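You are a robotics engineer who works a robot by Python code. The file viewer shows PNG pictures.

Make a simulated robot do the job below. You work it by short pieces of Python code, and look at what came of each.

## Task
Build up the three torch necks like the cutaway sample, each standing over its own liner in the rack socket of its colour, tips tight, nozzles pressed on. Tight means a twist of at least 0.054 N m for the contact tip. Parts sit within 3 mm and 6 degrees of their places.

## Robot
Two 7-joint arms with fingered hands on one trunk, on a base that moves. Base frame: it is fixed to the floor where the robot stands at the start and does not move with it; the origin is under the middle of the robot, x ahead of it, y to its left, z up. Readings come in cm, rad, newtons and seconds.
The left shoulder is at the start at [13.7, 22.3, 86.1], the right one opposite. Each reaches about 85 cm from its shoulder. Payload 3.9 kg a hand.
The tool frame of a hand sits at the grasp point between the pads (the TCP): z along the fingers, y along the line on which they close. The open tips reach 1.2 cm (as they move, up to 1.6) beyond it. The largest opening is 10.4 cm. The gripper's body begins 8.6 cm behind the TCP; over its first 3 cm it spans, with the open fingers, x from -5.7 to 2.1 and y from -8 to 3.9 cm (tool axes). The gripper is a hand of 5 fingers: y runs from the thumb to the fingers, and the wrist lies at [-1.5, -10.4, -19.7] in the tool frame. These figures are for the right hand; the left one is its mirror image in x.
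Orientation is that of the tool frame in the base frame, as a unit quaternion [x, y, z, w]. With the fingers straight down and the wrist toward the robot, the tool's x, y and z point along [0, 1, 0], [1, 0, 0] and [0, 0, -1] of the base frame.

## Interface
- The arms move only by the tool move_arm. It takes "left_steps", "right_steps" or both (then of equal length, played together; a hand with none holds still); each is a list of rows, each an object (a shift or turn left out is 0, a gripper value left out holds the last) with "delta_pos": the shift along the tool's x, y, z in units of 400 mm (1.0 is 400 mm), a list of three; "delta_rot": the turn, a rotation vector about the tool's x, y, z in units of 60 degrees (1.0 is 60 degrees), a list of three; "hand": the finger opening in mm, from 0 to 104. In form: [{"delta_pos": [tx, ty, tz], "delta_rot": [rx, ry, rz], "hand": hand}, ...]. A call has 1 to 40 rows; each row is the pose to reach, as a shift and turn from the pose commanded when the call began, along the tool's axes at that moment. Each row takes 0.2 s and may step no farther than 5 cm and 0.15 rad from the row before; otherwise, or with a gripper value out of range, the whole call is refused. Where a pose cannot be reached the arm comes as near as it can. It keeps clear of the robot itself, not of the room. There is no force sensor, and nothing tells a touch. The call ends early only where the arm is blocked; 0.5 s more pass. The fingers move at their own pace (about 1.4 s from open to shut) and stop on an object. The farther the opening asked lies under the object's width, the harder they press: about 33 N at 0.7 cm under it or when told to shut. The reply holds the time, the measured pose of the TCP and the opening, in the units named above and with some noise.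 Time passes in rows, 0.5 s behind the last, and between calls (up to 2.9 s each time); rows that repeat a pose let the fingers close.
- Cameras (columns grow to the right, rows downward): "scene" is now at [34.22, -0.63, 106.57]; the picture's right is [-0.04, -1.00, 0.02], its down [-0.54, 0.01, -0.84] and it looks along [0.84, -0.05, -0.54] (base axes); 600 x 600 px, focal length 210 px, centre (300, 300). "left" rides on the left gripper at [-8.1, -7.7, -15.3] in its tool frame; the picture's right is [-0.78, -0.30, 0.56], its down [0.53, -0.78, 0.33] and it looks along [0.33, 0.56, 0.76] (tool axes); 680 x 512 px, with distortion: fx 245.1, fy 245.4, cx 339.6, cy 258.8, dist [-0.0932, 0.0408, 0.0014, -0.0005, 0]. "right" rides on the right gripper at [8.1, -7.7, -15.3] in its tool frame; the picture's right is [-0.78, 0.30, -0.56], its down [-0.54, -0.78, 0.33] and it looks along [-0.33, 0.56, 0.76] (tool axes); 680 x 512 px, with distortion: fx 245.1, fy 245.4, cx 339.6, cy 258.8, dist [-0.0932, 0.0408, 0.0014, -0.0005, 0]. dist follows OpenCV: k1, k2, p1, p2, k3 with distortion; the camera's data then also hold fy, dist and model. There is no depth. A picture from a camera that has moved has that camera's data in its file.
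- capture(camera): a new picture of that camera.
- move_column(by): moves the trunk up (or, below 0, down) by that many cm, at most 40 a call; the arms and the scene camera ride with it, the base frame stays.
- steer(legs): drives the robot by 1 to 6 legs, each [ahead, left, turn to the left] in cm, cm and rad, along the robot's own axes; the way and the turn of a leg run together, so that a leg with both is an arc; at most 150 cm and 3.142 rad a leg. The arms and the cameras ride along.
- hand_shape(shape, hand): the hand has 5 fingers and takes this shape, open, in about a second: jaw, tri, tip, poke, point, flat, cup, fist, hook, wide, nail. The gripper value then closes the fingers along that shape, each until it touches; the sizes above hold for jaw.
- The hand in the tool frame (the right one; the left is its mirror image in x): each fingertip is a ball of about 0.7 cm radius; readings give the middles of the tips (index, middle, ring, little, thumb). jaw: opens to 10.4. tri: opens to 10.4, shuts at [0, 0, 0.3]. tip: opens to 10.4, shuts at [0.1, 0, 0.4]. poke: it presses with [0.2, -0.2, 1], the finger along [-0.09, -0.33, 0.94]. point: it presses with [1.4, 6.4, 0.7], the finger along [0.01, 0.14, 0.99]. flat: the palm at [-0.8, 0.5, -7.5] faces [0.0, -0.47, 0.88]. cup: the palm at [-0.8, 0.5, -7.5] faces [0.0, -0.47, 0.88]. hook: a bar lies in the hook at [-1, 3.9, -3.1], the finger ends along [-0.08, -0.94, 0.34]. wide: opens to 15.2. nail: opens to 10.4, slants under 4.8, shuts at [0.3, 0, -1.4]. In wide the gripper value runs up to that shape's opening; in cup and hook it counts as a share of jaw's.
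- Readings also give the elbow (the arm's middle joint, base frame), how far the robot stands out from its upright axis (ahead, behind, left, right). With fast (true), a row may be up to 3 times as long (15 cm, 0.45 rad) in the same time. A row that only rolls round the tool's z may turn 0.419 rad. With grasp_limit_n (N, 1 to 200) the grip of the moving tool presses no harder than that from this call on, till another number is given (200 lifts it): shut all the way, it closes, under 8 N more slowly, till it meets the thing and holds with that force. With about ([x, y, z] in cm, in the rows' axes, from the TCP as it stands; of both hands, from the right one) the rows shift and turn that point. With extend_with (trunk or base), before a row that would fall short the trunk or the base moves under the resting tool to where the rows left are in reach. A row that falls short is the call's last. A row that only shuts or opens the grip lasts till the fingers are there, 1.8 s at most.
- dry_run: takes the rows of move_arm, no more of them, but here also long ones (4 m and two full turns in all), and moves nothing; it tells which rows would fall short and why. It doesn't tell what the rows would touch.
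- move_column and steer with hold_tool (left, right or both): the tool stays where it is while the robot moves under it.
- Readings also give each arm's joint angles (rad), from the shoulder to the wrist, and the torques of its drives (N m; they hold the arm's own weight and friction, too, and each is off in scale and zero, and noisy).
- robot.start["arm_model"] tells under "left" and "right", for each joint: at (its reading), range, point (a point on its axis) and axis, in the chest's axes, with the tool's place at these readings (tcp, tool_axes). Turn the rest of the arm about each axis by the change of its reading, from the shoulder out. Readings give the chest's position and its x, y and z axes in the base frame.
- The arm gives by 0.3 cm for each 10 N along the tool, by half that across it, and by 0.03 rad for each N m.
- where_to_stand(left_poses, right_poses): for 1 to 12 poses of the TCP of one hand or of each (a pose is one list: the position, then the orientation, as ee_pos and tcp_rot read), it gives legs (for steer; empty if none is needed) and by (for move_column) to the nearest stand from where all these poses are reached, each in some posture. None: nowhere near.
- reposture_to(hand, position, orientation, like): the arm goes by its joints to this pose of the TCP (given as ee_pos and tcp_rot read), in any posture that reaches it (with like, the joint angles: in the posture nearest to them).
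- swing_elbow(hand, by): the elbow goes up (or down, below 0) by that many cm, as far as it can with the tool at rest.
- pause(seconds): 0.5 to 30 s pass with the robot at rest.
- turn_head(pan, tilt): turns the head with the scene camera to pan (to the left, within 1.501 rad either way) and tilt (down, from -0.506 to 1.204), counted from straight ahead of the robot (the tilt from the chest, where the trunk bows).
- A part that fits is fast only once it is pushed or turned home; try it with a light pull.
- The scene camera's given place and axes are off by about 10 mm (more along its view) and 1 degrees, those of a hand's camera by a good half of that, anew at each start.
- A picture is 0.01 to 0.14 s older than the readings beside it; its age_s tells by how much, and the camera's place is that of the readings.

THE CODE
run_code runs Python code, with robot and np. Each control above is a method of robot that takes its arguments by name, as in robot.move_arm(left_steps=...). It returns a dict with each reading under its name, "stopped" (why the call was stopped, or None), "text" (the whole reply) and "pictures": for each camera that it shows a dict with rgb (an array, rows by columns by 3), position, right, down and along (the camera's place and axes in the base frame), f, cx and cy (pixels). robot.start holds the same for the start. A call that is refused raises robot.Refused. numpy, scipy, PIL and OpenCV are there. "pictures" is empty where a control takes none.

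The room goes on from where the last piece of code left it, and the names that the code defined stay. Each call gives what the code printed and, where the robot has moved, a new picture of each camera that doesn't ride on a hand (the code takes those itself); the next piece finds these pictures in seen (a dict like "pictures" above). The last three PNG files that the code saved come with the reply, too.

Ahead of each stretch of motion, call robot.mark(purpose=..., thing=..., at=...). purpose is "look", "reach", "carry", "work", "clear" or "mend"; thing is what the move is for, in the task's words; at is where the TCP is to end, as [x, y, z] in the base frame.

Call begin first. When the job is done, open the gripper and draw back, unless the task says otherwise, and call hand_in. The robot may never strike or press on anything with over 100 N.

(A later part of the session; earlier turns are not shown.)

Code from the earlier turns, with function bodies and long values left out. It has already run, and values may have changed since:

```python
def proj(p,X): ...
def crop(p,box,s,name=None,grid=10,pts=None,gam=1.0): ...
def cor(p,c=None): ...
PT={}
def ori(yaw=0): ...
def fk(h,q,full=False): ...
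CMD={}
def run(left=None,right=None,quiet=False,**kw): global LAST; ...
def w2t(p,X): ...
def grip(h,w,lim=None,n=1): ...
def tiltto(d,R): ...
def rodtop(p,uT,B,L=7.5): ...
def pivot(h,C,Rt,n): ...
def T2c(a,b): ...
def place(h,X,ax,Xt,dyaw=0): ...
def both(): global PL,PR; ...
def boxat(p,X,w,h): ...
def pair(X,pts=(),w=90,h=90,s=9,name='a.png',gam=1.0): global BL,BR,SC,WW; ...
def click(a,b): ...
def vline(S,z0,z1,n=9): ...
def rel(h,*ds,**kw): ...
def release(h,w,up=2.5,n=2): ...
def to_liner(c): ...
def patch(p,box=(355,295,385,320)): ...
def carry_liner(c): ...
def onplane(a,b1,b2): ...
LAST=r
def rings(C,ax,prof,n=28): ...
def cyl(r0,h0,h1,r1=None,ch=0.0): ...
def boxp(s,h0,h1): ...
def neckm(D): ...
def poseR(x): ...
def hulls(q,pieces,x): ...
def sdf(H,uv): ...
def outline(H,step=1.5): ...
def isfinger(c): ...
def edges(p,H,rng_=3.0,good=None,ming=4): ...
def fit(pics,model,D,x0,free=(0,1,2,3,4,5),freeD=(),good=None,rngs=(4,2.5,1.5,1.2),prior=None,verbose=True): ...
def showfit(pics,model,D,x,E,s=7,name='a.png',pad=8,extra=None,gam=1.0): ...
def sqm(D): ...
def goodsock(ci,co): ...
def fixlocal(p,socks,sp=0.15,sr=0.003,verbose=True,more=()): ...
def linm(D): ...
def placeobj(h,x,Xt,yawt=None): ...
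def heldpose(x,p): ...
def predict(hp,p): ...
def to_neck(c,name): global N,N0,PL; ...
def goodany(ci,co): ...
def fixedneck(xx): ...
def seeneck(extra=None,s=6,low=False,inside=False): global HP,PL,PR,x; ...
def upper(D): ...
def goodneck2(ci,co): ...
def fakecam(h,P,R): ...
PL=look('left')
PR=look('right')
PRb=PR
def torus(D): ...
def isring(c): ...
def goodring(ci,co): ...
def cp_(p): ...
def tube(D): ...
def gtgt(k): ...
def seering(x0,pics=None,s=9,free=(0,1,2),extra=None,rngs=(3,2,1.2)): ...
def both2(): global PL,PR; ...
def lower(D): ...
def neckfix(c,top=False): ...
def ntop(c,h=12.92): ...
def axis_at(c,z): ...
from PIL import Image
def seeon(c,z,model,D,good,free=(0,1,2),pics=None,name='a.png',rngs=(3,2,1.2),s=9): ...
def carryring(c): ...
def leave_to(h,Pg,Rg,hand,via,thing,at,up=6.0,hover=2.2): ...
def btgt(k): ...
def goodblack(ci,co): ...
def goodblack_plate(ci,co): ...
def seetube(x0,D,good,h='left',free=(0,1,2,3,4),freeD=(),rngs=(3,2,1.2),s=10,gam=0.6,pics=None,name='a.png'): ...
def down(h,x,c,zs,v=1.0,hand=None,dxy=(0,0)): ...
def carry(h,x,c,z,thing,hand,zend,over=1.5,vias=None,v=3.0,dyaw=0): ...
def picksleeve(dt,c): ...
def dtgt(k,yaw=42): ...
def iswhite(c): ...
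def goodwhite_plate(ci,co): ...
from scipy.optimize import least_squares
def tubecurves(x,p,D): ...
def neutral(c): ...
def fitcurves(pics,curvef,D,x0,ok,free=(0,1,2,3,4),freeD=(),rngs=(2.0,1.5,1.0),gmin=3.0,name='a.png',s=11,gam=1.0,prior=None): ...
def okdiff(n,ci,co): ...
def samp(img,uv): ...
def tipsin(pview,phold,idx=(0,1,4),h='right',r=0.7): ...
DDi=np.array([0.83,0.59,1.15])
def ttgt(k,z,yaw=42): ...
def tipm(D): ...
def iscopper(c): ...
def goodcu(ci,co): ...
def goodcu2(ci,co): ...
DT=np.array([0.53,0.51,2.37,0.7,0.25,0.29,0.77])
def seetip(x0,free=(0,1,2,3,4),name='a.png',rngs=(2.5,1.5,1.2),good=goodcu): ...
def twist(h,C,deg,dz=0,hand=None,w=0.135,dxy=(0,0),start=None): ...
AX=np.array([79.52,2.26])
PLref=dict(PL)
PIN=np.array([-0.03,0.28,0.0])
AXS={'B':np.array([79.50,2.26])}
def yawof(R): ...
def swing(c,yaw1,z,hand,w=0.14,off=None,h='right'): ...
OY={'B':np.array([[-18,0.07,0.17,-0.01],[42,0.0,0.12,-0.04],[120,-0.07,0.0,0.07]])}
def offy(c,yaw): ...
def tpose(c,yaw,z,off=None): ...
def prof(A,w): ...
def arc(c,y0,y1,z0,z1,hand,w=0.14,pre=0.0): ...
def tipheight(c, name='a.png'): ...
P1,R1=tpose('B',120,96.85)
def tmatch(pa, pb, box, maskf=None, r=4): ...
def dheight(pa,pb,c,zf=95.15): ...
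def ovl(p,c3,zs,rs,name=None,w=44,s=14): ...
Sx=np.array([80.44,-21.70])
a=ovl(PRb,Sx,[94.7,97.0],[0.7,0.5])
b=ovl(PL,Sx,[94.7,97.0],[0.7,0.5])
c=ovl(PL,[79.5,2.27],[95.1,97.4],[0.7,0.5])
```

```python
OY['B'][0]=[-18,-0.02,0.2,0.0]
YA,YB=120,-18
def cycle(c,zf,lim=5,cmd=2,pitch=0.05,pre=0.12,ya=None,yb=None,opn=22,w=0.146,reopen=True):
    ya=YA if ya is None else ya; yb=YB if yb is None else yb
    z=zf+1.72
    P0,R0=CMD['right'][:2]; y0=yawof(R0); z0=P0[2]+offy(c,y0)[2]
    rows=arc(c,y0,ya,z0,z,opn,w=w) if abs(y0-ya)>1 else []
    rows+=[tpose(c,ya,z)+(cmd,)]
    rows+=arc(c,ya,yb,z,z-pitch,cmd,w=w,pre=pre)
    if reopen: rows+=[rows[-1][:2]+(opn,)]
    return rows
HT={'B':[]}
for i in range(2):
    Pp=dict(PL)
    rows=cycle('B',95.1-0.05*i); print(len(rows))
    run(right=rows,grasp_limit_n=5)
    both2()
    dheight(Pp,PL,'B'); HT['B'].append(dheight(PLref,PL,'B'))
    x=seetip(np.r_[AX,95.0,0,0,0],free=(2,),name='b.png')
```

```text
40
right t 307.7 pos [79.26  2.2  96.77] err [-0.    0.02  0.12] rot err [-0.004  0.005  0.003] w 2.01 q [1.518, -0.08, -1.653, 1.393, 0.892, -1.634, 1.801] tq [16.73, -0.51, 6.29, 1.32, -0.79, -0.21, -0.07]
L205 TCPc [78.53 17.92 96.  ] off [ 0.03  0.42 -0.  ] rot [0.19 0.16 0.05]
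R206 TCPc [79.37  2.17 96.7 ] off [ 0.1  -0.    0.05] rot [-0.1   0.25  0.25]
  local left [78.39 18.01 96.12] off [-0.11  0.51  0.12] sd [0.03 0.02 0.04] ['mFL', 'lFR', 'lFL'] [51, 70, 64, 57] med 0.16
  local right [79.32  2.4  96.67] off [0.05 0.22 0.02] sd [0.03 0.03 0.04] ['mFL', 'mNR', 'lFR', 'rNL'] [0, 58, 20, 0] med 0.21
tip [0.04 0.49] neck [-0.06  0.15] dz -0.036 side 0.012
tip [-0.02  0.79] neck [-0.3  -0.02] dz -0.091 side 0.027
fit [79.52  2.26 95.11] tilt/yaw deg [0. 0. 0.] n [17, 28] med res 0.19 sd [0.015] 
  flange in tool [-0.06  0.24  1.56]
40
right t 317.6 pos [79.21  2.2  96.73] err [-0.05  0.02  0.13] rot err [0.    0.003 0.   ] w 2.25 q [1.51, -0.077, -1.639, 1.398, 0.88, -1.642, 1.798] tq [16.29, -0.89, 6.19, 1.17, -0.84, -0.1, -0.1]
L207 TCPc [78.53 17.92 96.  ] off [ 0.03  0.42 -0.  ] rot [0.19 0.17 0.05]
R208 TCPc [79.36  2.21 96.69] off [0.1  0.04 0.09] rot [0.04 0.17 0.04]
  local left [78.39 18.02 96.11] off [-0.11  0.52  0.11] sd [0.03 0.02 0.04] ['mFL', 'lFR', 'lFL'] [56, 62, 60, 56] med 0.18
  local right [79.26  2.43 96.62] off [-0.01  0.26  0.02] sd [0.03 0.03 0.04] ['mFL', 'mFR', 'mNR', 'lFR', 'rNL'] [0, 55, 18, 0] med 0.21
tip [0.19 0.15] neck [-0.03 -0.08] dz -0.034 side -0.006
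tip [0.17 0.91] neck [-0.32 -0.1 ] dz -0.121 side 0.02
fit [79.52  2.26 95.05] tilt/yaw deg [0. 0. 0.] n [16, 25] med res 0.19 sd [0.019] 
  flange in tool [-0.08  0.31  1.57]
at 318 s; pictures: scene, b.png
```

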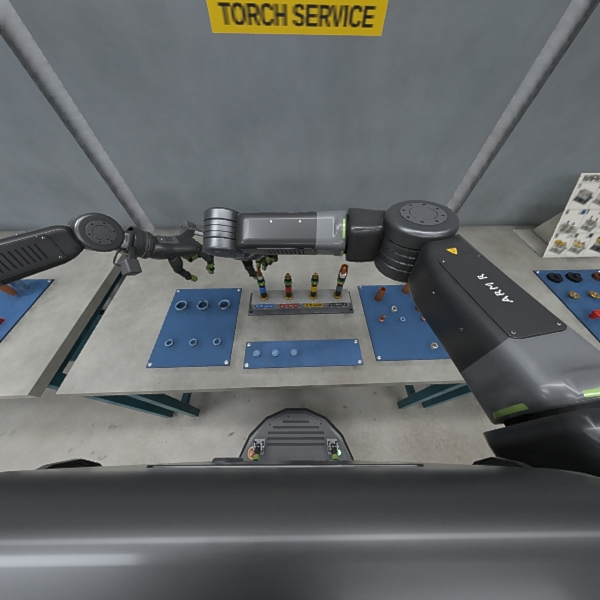

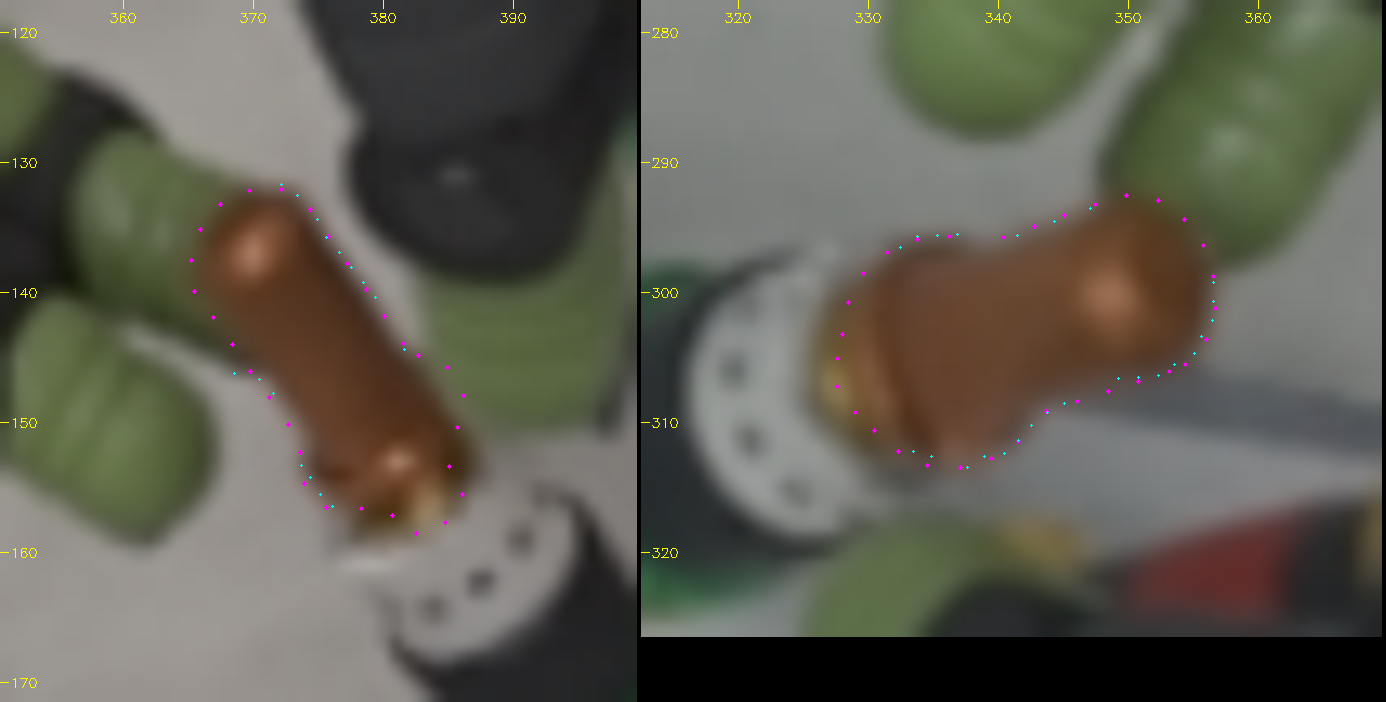

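```python
def quietboth():
    import io,contextlib
    with contextlib.redirect_stdout(io.StringIO()): both2()
SH={'B':[]}
def rundown(c,zf,n,**kw):
    for i in range(n):
        Pp=dict(PL)
        run(right=cycle(c,zf,**kw),grasp_limit_n=5,quiet=True)
        if LAST['stopped']: print('STOP',LAST['text']); break
        quietboth()
        d=dheight(Pp,PL,c,zf); zf+=d
        x=seetip(np.r_[AXS[c],zf,0,0,0],free=(2,),name='b.png')
        SH[c].append((dict(PL),dict(PR),x[2]))
        print('   zf',round(zf,3),'t',LAST['time_s'])
        if d>-0.012 or zf<94.76: break
    return zf
def strip(c,k=6,name='a.png'):
    ims=[]
    for pl,pr,z in SH[c][-k:]:
        ul=proj(cor(pl),np.array([np.r_[AXS[c],95.2]]))[0].round().astype(int); ur=proj(cor(pr),np.array([np.r_[AXS[c],95.2]]))[0].round().astype(int)
        ims.append(np.vstack([crop(pl,(ul[0]-17,ul[1]-19,ul[0]+17,ul[1]+15),9,None,gam=0.7),crop(pr,(ur[0]-17,ur[1]-17,ur[0]+17,ur[1]+17),9,None,gam=0.7)]))
    Image.fromarray(np.hstack(ims)).save(name)
zfB=rundown('B',95.03,5)
strip('B')
```

```text
tip [0.39 0.18] neck [0.19 0.02] dz -0.027 side -0.007
fit [79.5   2.26 95.05] tilt/yaw deg [0. 0. 0.] n [17, 25] med res 0.22 sd [0.019] 
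  flange in tool [-0.15  0.23  1.62]
   zf 95.003 t 328.2
tip [0.15 0.11] neck [-0.07 -0.05] dz -0.028 side -0.01
fit [79.5   2.26 95.  ] tilt/yaw deg [0. 0. 0.] n [19, 24] med res 0.2 sd [0.017] 
  flange in tool [-0.07  0.28  1.57]
   zf 94.975 t 338.9
tip [0.09 0.52] neck [-0.06  0.1 ] dz -0.047 side 0.013
fit [79.5   2.26 94.98] tilt/yaw deg [0. 0. 0.] n [20, 30] med res 0.21 sd [0.015] 
  flange in tool [-0.06  0.24  1.56]
   zf 94.928 t 349.5
tip [ 0.26 -0.1 ] neck [ 0.04 -0.07] dz -0.011 side -0.022
fit [79.5   2.26 94.91] tilt/yaw deg [0. 0. 0.] n [19, 18] med res 0.4 sd [0.024] 
  flange in tool [-0.11  0.25  1.56]
   zf 94.917 t 360.0
at 360 s; pictures: scene, b.png, a.png
```

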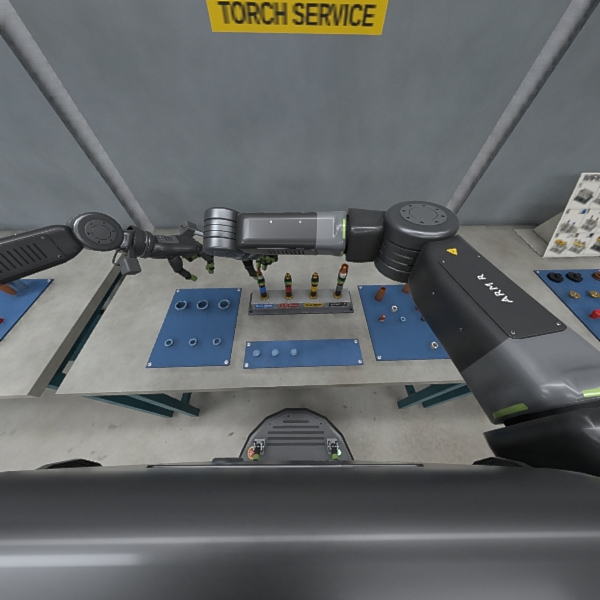

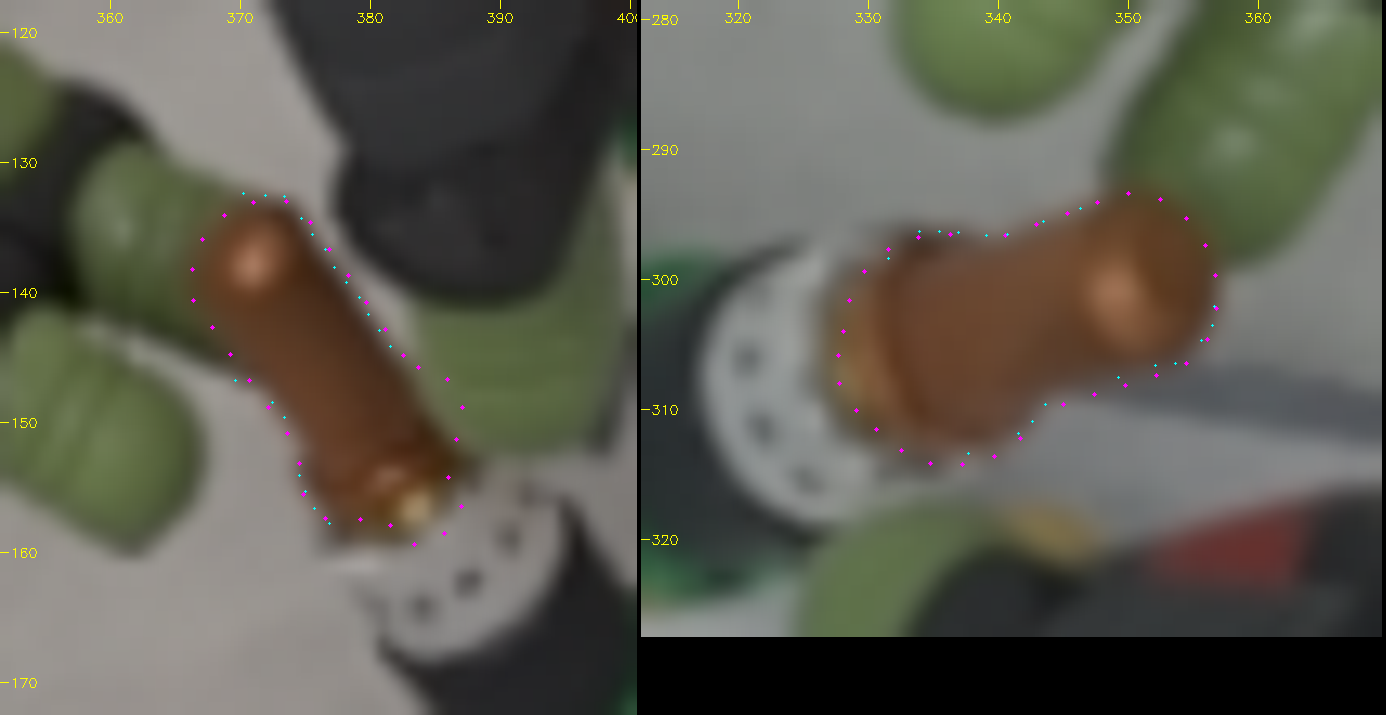

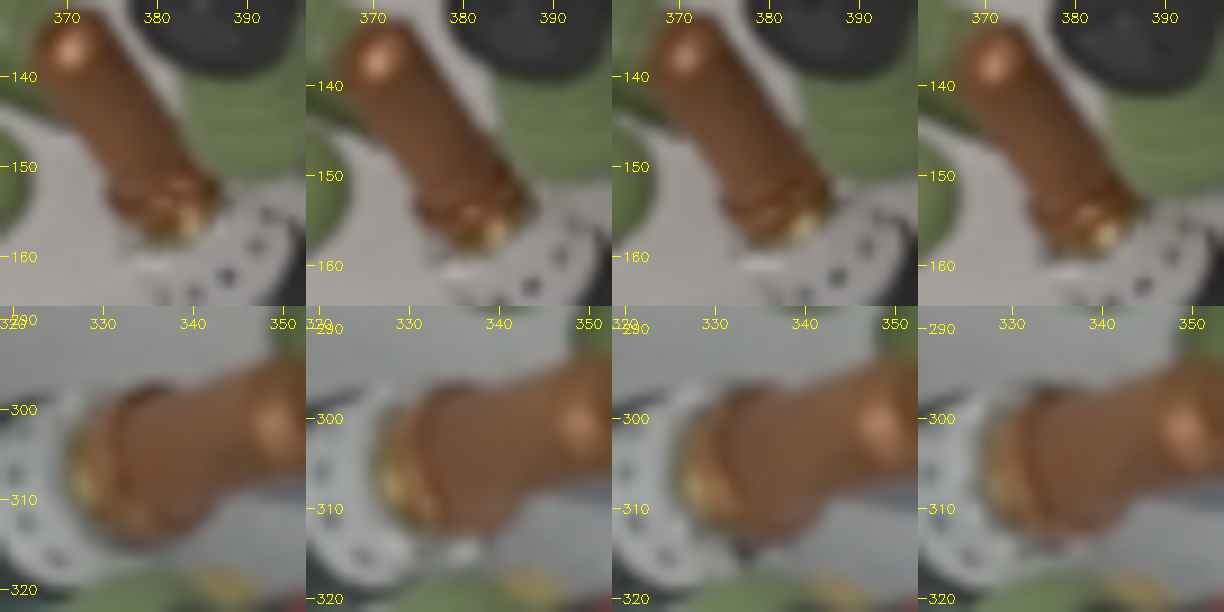

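```python
for pl,pr,z in SH['B']: print(round(z,3),end=' '); dheight(PLref,pl,'B',95.0)
def rundown(c,zf,n,ref,zref,stopz=94.76,**kw):
    hist=[zf]
    for i in range(n):
        run(right=cycle(c,zf,**kw),grasp_limit_n=5,quiet=True)
        if LAST['stopped']: print('STOP',LAST['text']); break
        quietboth()
        zt=zref+dheight(ref,PL,c,zref)
        x=seetip(np.r_[AXS[c],zt,0,0,0],free=(2,),name='b.png')
        zf=0.6*zt+0.4*x[2]; hist.append(zf)
        SH[c].append((dict(PL),dict(PR),x[2]))
        print('   zf',round(zt,3),round(x[2],3),'t',LAST['time_s'])
        if (len(hist)>2 and hist[-3]-hist[-1]<0.025) or zf<stopz: break
    return zf
zfB=rundown('B',94.92,4,PLref,95.17)
strip('B')
```

```text
95.047 tip [0.51 1.12] neck [-0.09 -0.08] dz -0.145 side 0.022
95.0 tip [0.74 1.17] neck [-0.19 -0.12] dz -0.174 side -0.002
94.977 tip [0.75 1.76] neck [-0.26 -0.03] dz -0.224 side 0.022
94.908 tip [0.98 1.63] neck [-0.22 -0.09] dz -0.23 side 0.001
tip [1.02 2.15] neck [-0.32 -0.05] dz -0.281 side 0.019
fit [79.5   2.26 94.88] tilt/yaw deg [0. 0. 0.] n [16, 26] med res 0.21 sd [0.018] 
  flange in tool [-0.09  0.29  1.57]
   zf 94.889 94.883 t 370.3
tip [1.37 2.31] neck [-0.18 -0.19] dz -0.32 side 0.019
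fit [79.5   2.26 94.91] tilt/yaw deg [0. 0. 0.] n [18, 24] med res 0.27 sd [0.023] 
  flange in tool [-0.06  0.22  1.57]
   zf 94.85 94.911 t 381.0
tip [1.22 2.57] neck [-0.27 -0.06] dz -0.329 side 0.032
fit [79.5   2.26 94.65] tilt/yaw deg [0. 0. 0.] n [17, 22] med res 0.27 sd [0.021] 
  flange in tool [-0.09  0.23  1.76]
   zf 94.841 94.654 t 391.5
tip [1.23 3.28] neck [-0.25 -0.06] dz -0.392 side 0.077
fit [79.5   2.26 94.85] tilt/yaw deg [0. 0. 0.] n [14, 28] med res 0.23 sd [0.015] 
  flange in tool [-0.15  0.24  1.51]
   zf 94.778 94.855 t 402.2
at 402 s; pictures: scene, b.png, a.png
```

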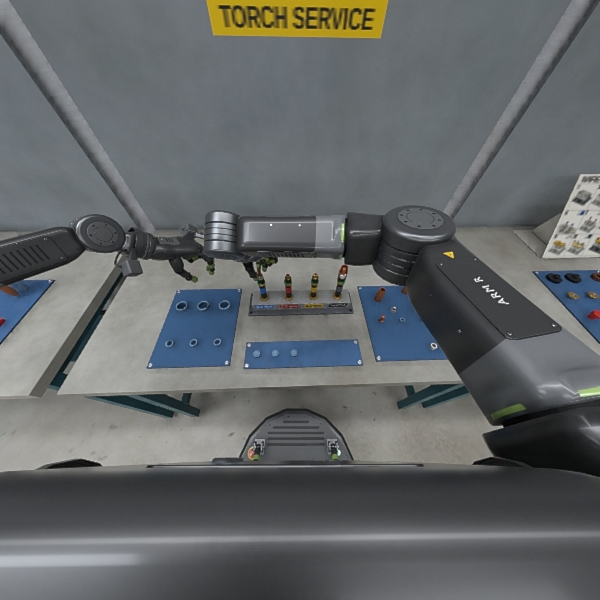

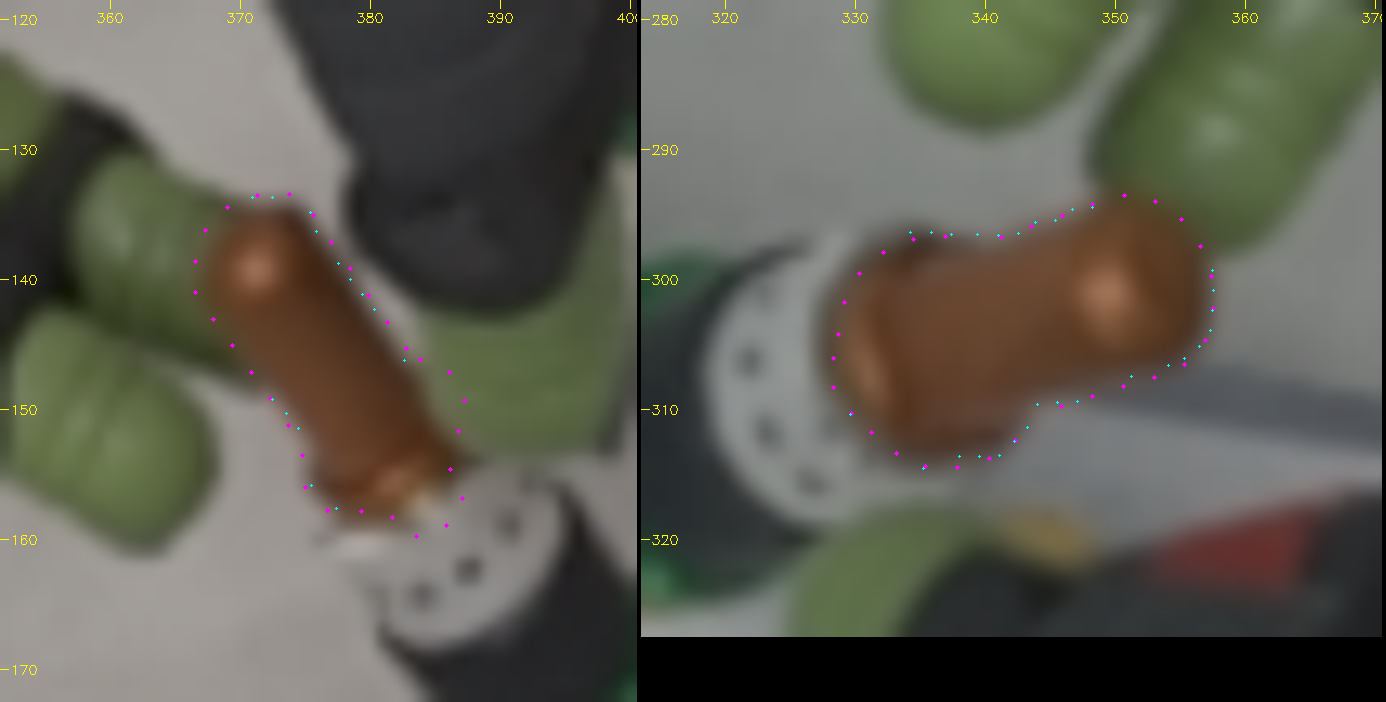

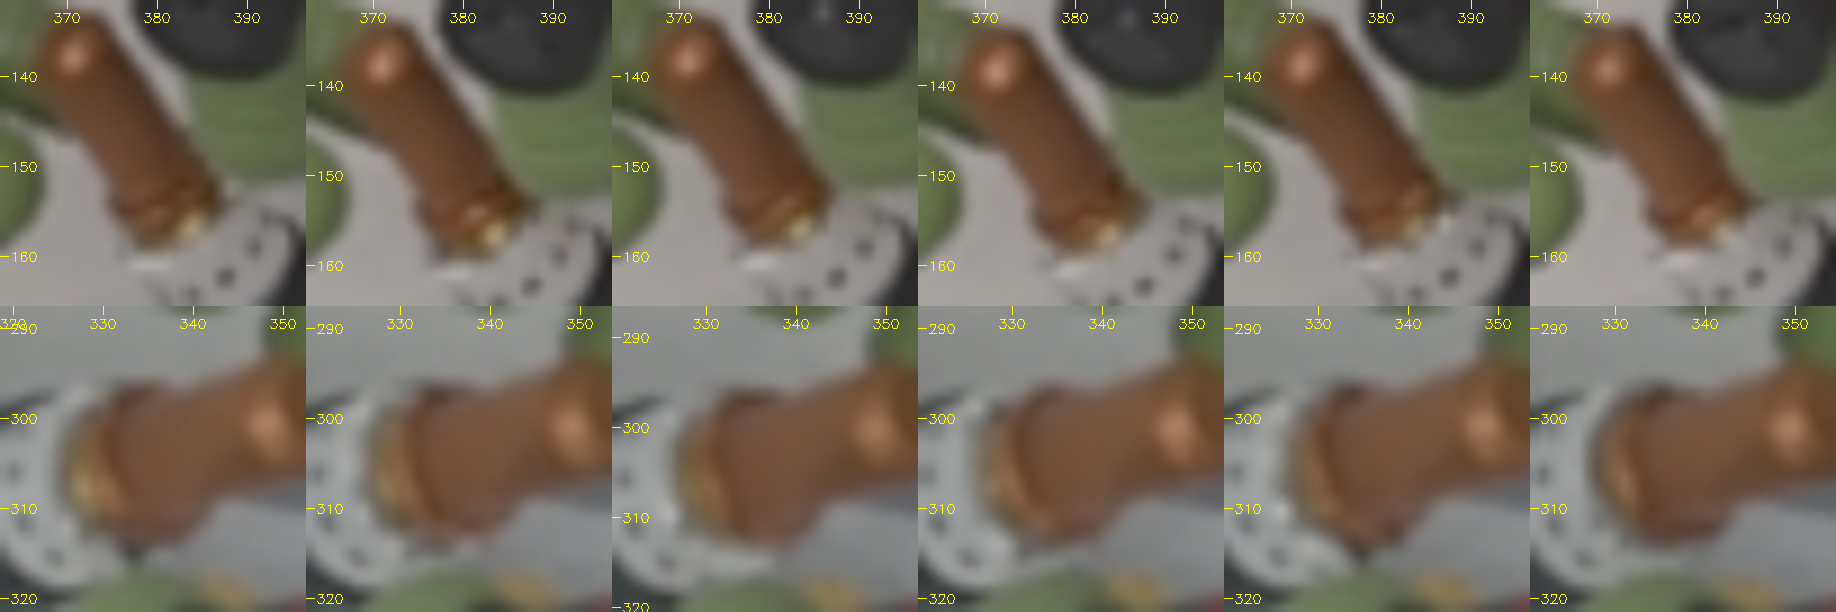

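```python
z=94.79+1.75
P0,R0=CMD['right'][:2]; y0=yawof(R0)
rows=arc('B',y0,YA,P0[2]+offy('B',y0)[2],z,22,w=0.146)+[tpose('B',YA,z)+(0,)]
run(right=rows,grasp_limit_n=14)
print(LAST['right_fingertips'])
both2()
pair(np.r_[AX,95.4],w=60,h=60,s=12,gam=0.8,name='b.png')
```

```text
right t 407.7 pos [79.67  2.1  96.58] err [-0.01  0.1   0.11] rot err [-0.001  0.004  0.005] w 0.04 q [1.424, -0.047, -1.414, 0.778, 1.97, -1.398, -1.337] tq [18.86, -0.61, 5.11, 2.7, 0.67, 0.17, -0.07]
[[0.92, 0.99, 0.45], [-0.9, 0.46, 0.3], [-2.55, -0.65, -5.74], [-3.64, -0.87, -6.42], [0.02, -0.64, 0.3]]
L225 TCPc [78.54 17.91 95.98] off [ 0.04  0.41 -0.02] rot [0.19 0.19 0.05]
R226 TCPc [79.62  2.08 96.4 ] off [-0.06  0.07 -0.07] rot [-0.05  0.33  0.2 ]
  local left [78.41 18.02 96.12] off [-0.09  0.52  0.12] sd [0.03 0.02 0.04] ['mFL', 'lFR', 'lFL'] [49, 62, 59, 51] med 0.17
  local right [79.66  1.89 96.43] off [-0.02 -0.11 -0.04] sd [0.02 0.02 0.03] ['mFL', 'mNL', 'lNR'] [47, 34, 61] med 0.32
at 408 s; pictures: scene, b.png
```

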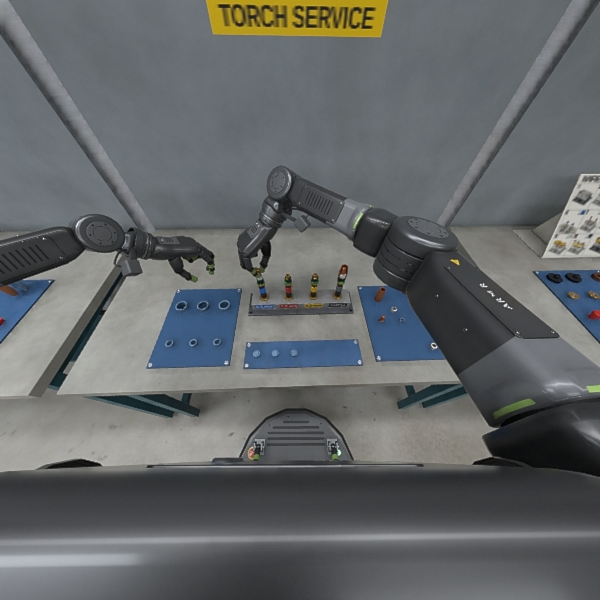

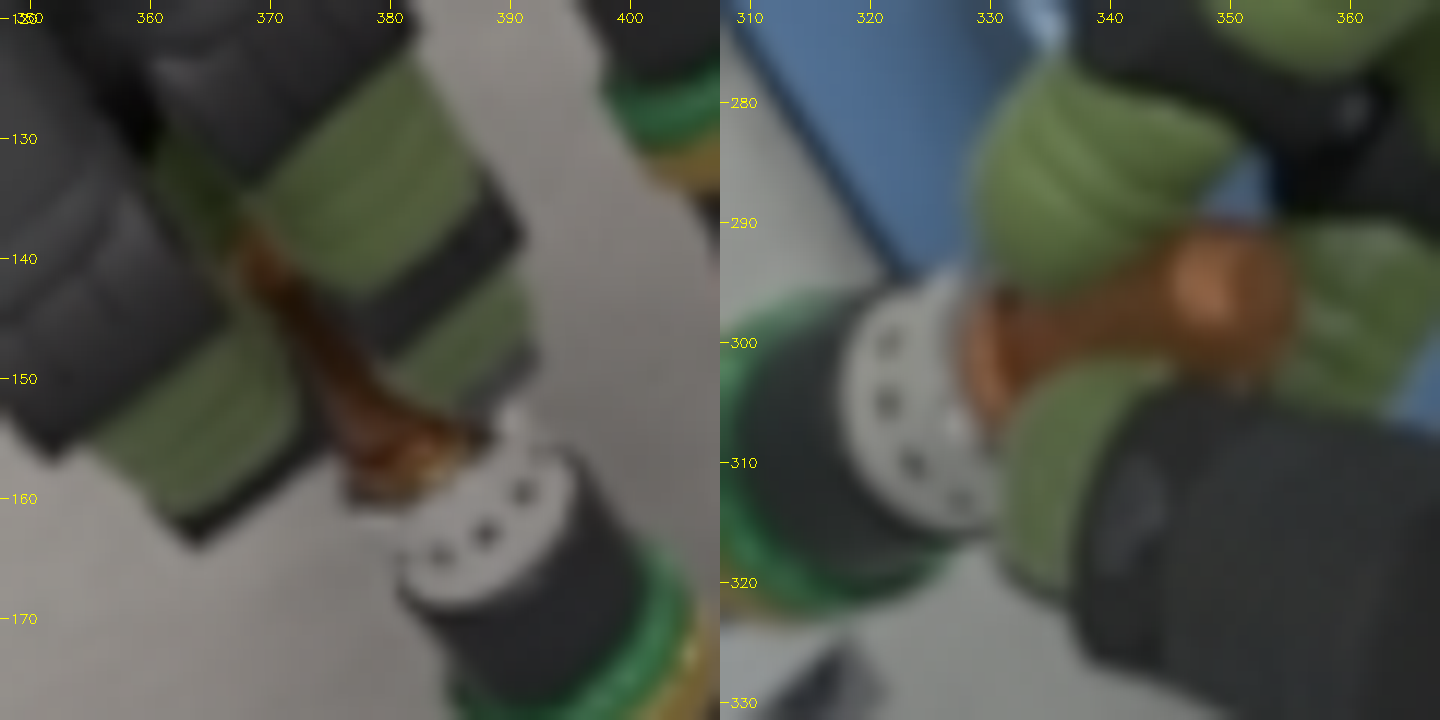

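```python
def avgtq(h='right',n=25):
    T=[];Q=[];Pp=[]
    for i in range(n):
        r=robot.capture(camera='scene') if False else robot.capture(camera=h)
        if h+'_joint torques' not in r: print(r.keys()); return None
        T.append(r[h+'_joint torques']); Q.append(r[h+'_joint angles']); Pp.append(r[h+'_ee_pos'])
    return np.mean(T,0),np.std(T,0),np.mean(Q,0),np.mean(Pp,0),r
t0=avgtq(); print(t0[:4] if t0 else None)
print(fk('right',t0[2],full=True) if t0 else None)
```

```text
dict_keys(['stopped', 'text', 'taken', 'pictures'])
None
None
at 408 s; pictures: none, as the robot has not moved
```

```python
def jacv(h,q):
    cR=np.array(LAST['chest axes']).T; q=np.array(q,float); J=[]
    f0=fk(h,q)[0]
    for i in range(7):
        d=q.copy(); d[i]+=1e-4; J.append(cR@(fk(h,d)[0]-f0)/1e-4/100)
    return np.array(J)
def force(h,tq0,tq1,q):
    J=jacv(h,q); d=np.array(tq1)-np.array(tq0); w=1/np.array([0.5,0.5,0.3,0.3,0.1,0.1,0.05])
    F=-np.linalg.lstsq(J*w[:,None],d*w,rcond=None)[0]; print('  force on hand',F.round(1),'resid',(d+J@F).round(2)); return F
tq0=list(LAST['right_joint torques']); PRg=dict(PR); PLg=dict(PL)
run(right=rel('right',(0,0,-0.6),v=0.25,acc=0.2,hand=0))
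force('right',tq0,LAST['right_joint torques'],LAST['right_joint angles']); print(LAST['right_fingertips'])
both2()
a=crop(PRg,(308,272,368,332),12,None,gam=0.8); b=crop(PR,(308,272,368,332),12,None,gam=0.8)
Image.fromarray(np.hstack([a,b])).save('a.png')
```

```text
right t 408.9 pos [79.72  1.93 96.24] err [ 0.04 -0.07  0.37] rot err [0.003 0.005 0.002] w 0.0 q [1.419, -0.052, -1.41, 0.766, 1.967, -1.398, -1.346] tq [14.95, -1.89, 2.88, 2.19, 0.01, 0.19, -0.17]
  force on hand [ 0.4 -1.5  8.5] resid [ 0.25 -0.81  0.02 -0.27 -0.03 -0.05 -0.03]
[[1.03, 0.91, 0.35], [-1.01, 0.41, 0.2], [-2.45, -0.55, -6.45], [-3.73, -0.61, -7.16], [-0.04, -0.3, 0.23]]
L227 TCPc [78.51 17.88 96.01] off [0.01 0.38 0.01] rot [0.2  0.15 0.04]
R228 TCPc [79.69  2.04 96.29] off [0.01 0.04 0.42] rot [0.11 0.32 0.1 ]
  local left [78.33 17.92 96.15] off [-0.17  0.42  0.15] sd [0.03 0.02 0.04] ['mFL', 'lFR', 'lFL'] [53, 60, 55, 51] med 0.2
  local right [79.72  1.78 96.16] off [ 0.03 -0.23  0.29] sd [0.01 0.03 0.02] ['mFL', 'mNL', 'lNR'] [58, 23, 79] med 0.22
at 409 s; pictures: scene, a.png
```

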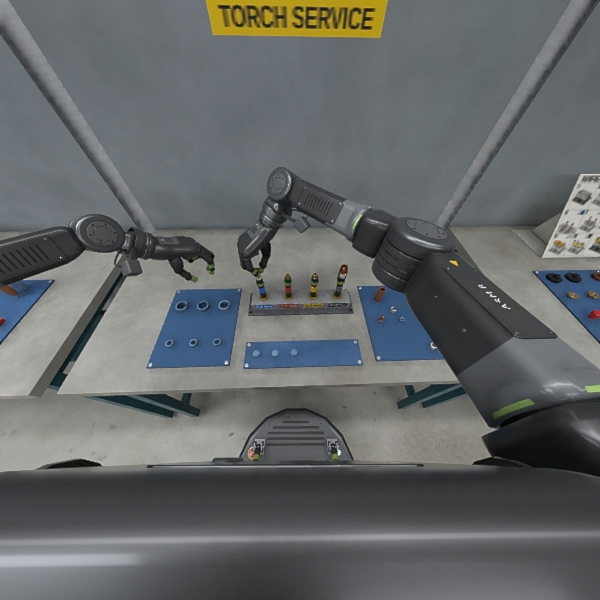

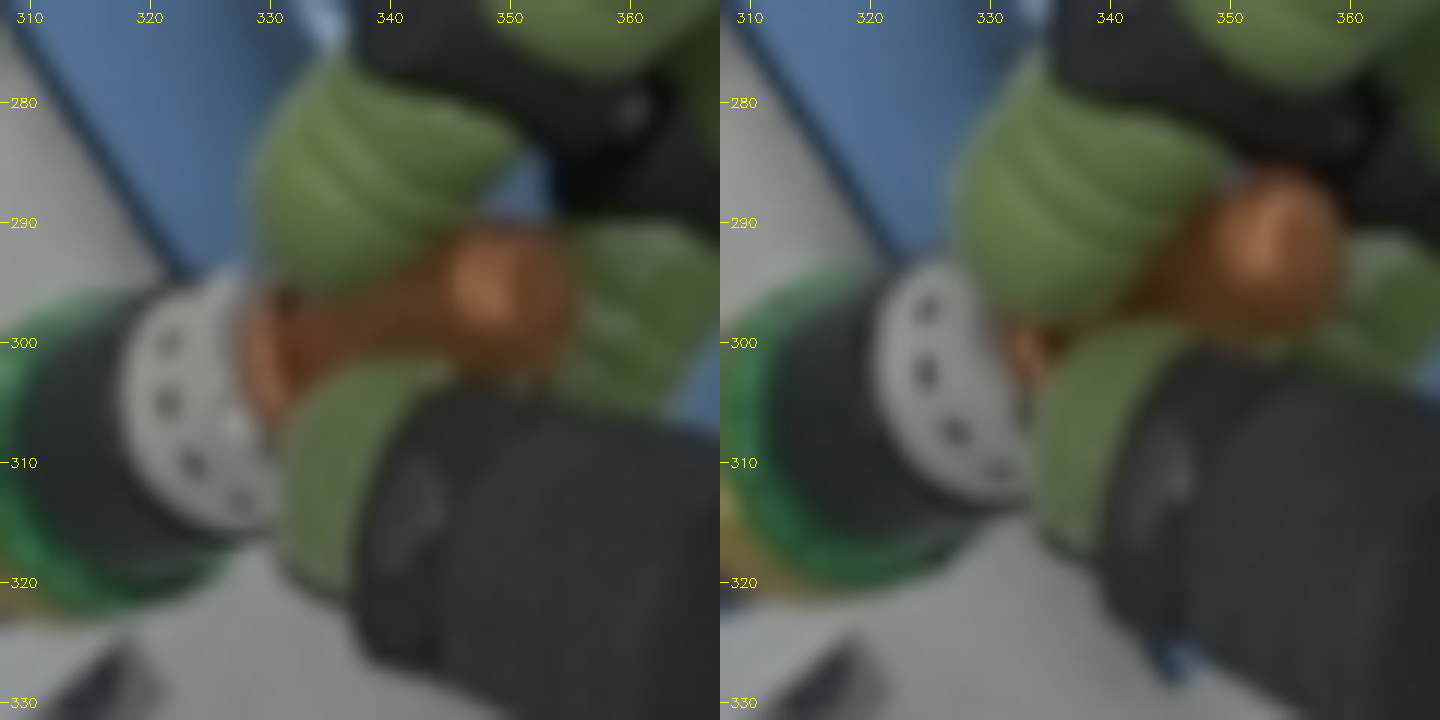

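```python
z=94.79+1.75
rows=[tpose('B',YA,z-0.3)+(2,),tpose('B',YA,z-0.1)+(2,)]+arc('B',YA,YB,z-0.1,z-0.15,2,w=0.146)
rows+=[rows[-1][:2]+(22,)]
run(right=rows,grasp_limit_n=5)
quietboth()
zt=95.17+dheight(PLref,PL,'B',95.17)
x=seetip(np.r_[AXS['B'],zt,0,0,0],free=(2,),name='b.png'); SH['B'].append((dict(PL),dict(PR),x[2]))
print(zt); strip('B')
```

```text
right t 414.2 pos [79.18  2.34 96.46] err [-0.08  0.16  0.07] rot err [-0.003  0.    -0.001] w 2.19 q [1.492, -0.08, -1.634, 1.393, 0.859, -1.651, 1.796] tq [17.08, -0.14, 6.31, 1.6, -0.79, -0.2, -0.06]
tip [1.53 3.02] neck [-0.33 -0.14] dz -0.4 side 0.032
fit [79.5   2.26 94.75] tilt/yaw deg [0. 0. 0.] n [20, 33] med res 0.22 sd [0.015] 
  flange in tool [-0.09  0.28  1.59]
94.77039069857676
at 414 s; pictures: scene, b.png, a.png
```

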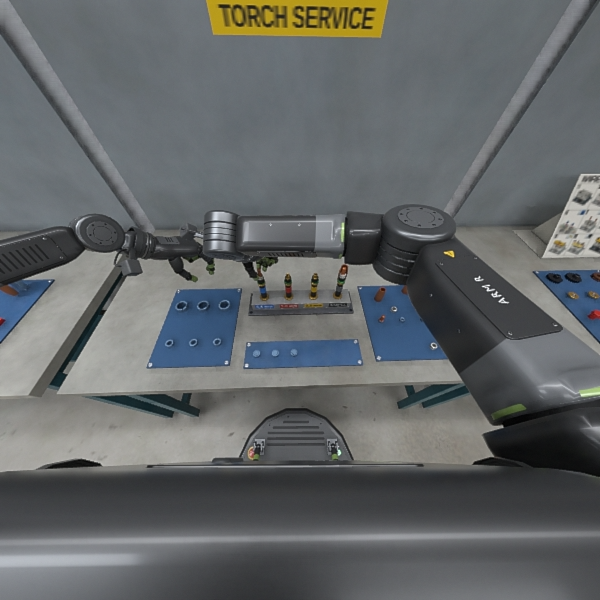

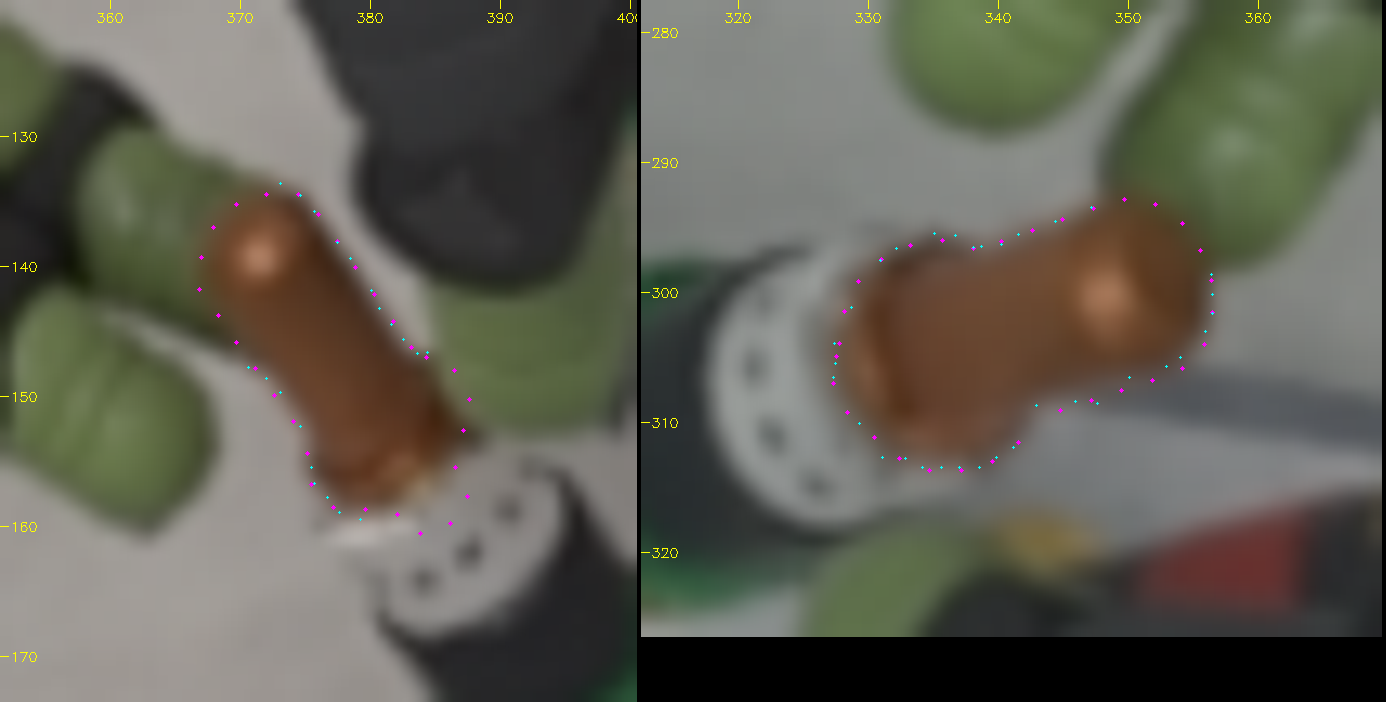

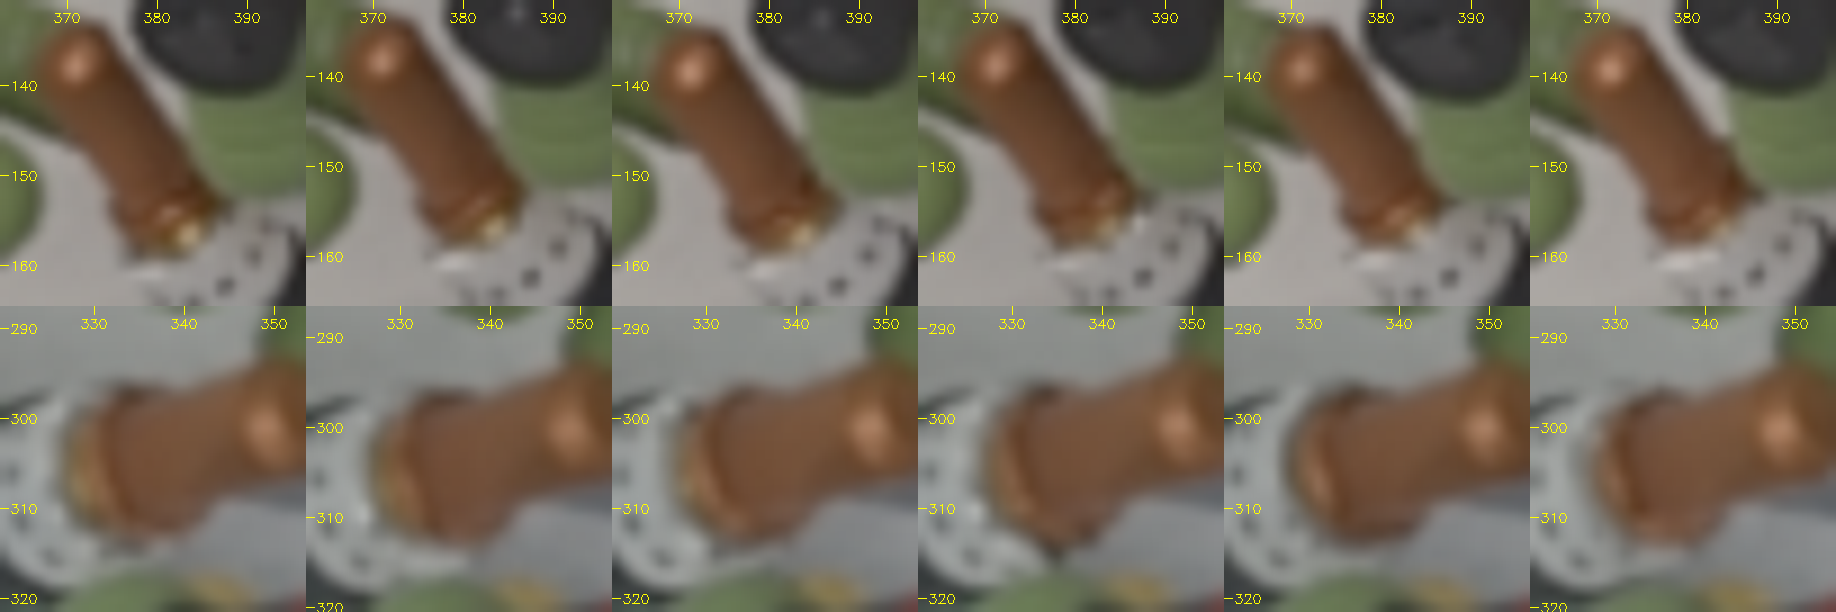

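```python
r=robot.hand_shape(shape='tip',hand='right'); print(r['stopped'],r['right_width'],r['right_fingertips'])
PIN_TRI=np.array([-0.03,0.28,0.0]); PIN_TIP=np.array([-0.03,0.08,0.0]); PIN=PIN_TIP
z=96.47
P0,R0=CMD['right'][:2]; y0=yawof(R0)
rows=arc('B',y0,YA,P0[2]+offy('B',y0)[2],z,20,w=0.146)
run(right=rows)
both2(); print(LAST['right_fingertips'])
x,D,E=fit([PR],tipm,DT,np.r_[AXS['B'],94.75,0,0,0],free=(0,1),good=goodcu2,rngs=(2.5,1.5,1.2)); print(w2t(PR,x[:3]))
showfit([PR],tipm,DT,x,E,s=10,pad=22,gam=0.8,name='a.png')
a=crop(PL,(345,112,405,172),11,None,pts=tipsin(PL,PR,idx=(0,4)),gam=0.8); b=crop(PR,(310,272,370,332),11,None,pts=tipsin(PR,PR,idx=(0,4)),gam=0.8)
Image.fromarray(np.hstack([a,b])).save('b.png')
```

```text
None 9.85 [[0.04, 5.93, 0.19], [-0.89, -0.41, -4.36], [-2.54, -0.69, -5.46], [-3.62, -0.74, -6.23], [0.0, -5.89, 0.2]]
right t 419.4 pos [79.48  2.26 96.37] err [-0.1   0.08 -0.03] rot err [0.006 0.002 0.002] w 2.25 q [1.414, -0.049, -1.391, 0.785, 1.948, -1.401, -1.33] tq [19.35, -0.77, 5.1, 2.59, 0.52, 0.09, -0.03]
L231 TCPc [78.54 17.92 96.01] off [0.04 0.42 0.01] rot [0.19 0.16 0.05]
R232 TCPc [79.64  2.4  96.4 ] off [ 0.05  0.22 -0.  ] rot [0.2  0.21 0.16]
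  local left [78.41 18.05 96.13] off [-0.09  0.55  0.13] sd [0.03 0.02 0.04] ['mFL', 'lFR', 'lFL'] [52, 67, 60, 56] med 0.19
  local right [79.47  2.14 96.4 ] off [-0.11 -0.03 -0.  ] sd [0.02 0.02 0.02] ['mFL', 'mNL', 'lNR'] [52, 40, 78] med 0.29
[[0.13, 1.6, 0.36], [-0.94, -0.41, -4.7], [-2.52, -0.8, -5.6], [-3.62, -0.74, -6.23], [0.01, -1.82, 0.35]]
fit [79.43  2.14 94.75] tilt/yaw deg [0. 0. 0.] n [39] med res 0.28 sd [0.008 0.01 ] 
[ 0.047 -0.     1.648]
at 419 s; pictures: scene, a.png, b.png
```

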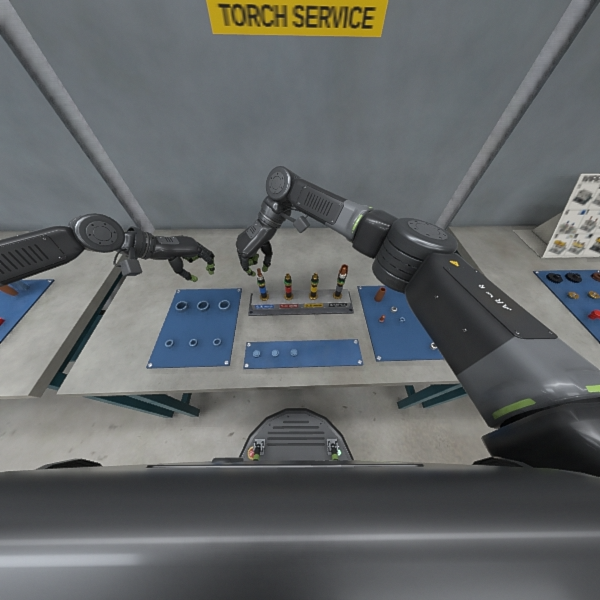

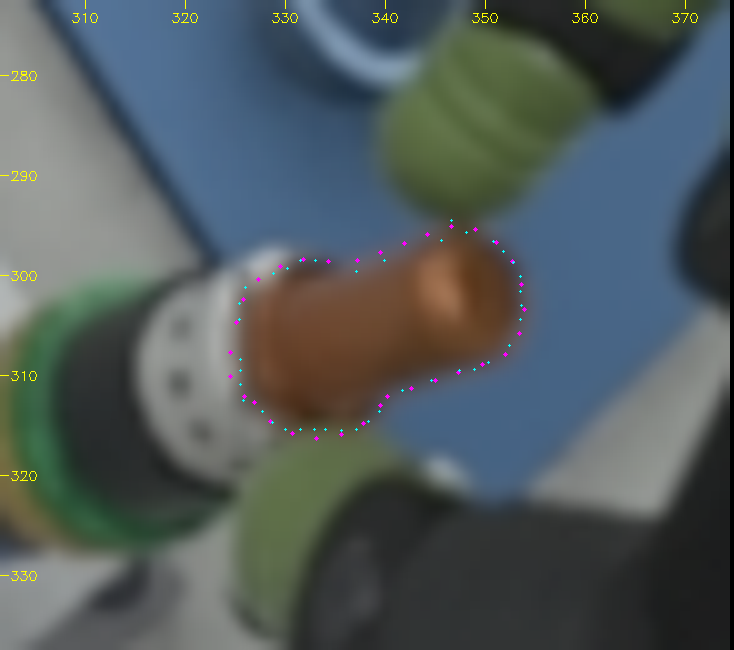

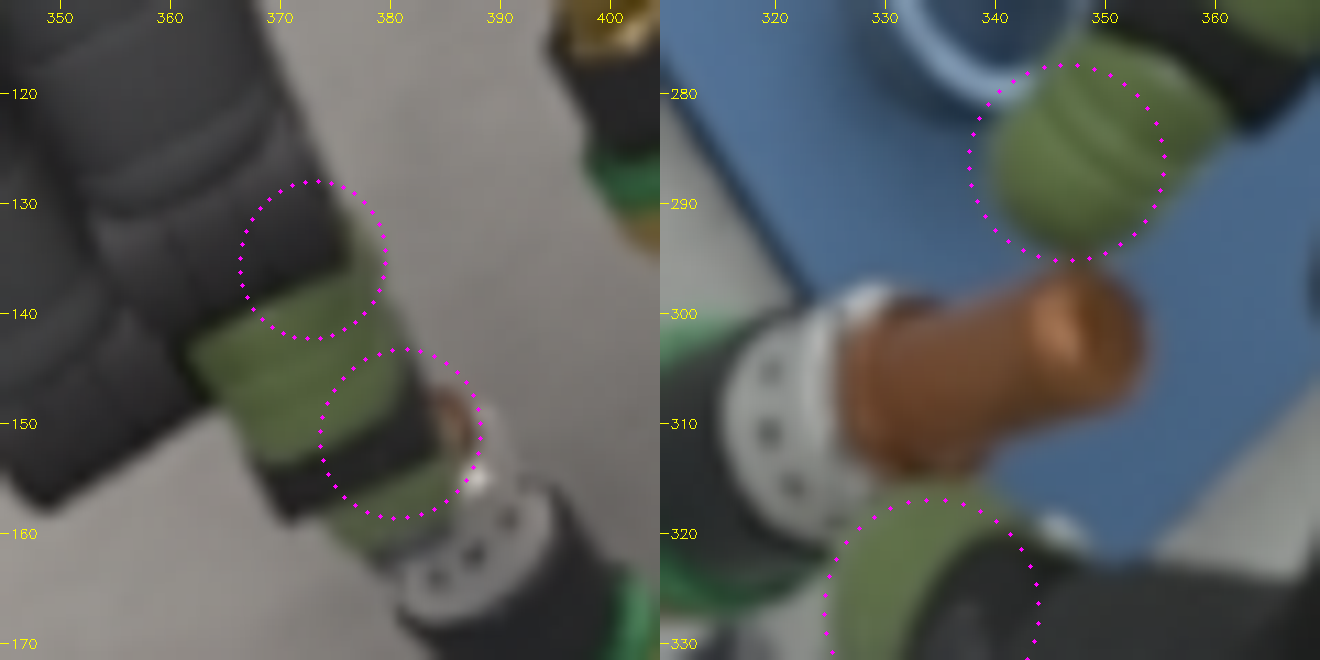

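```python
PRo=dict(PR)
grip('right',0,20)
both2()
a=crop(PL,(345,112,405,172),11,None,gam=0.8); b=crop(PR,(310,272,370,332),11,None,pts=tipsin(PR,PR,idx=(0,4)),gam=0.8)
Image.fromarray(np.hstack([a,b])).save('b.png')
```

```text
right t 420.9 pos [79.51  2.15 96.47] err [-0.07 -0.03  0.07] rot err [0.001 0.002 0.002] w 0.59 q [1.414, -0.047, -1.393, 0.789, 1.946, -1.4, -1.326] tq [19.47, -0.35, 5.43, 2.56, 0.62, 0.15, -0.1]
  tips [0.08, 0.83, 0.43] [-0.92, -0.47, -5.2] [-0.09, -1.04, 0.17]
L233 TCPc [78.53 17.91 95.99] off [ 0.03  0.41 -0.01] rot [0.19 0.17 0.04]
R234 TCPc [79.62  2.36 96.34] off [ 0.04  0.19 -0.06] rot [ 0.1   0.26 -0.02]
  local left [78.37 18.02 96.11] off [-0.13  0.52  0.11] sd [0.03 0.02 0.04] ['mFL', 'lFR', 'lFL'] [50, 63, 60, 52] med 0.17
  local right [79.44  2.06 96.36] off [-0.14 -0.11 -0.04] sd [0.02 0.03 0.03] ['mFL', 'mNL', 'lNR'] [53, 43, 79] med 0.32
at 421 s; pictures: scene, b.png
```

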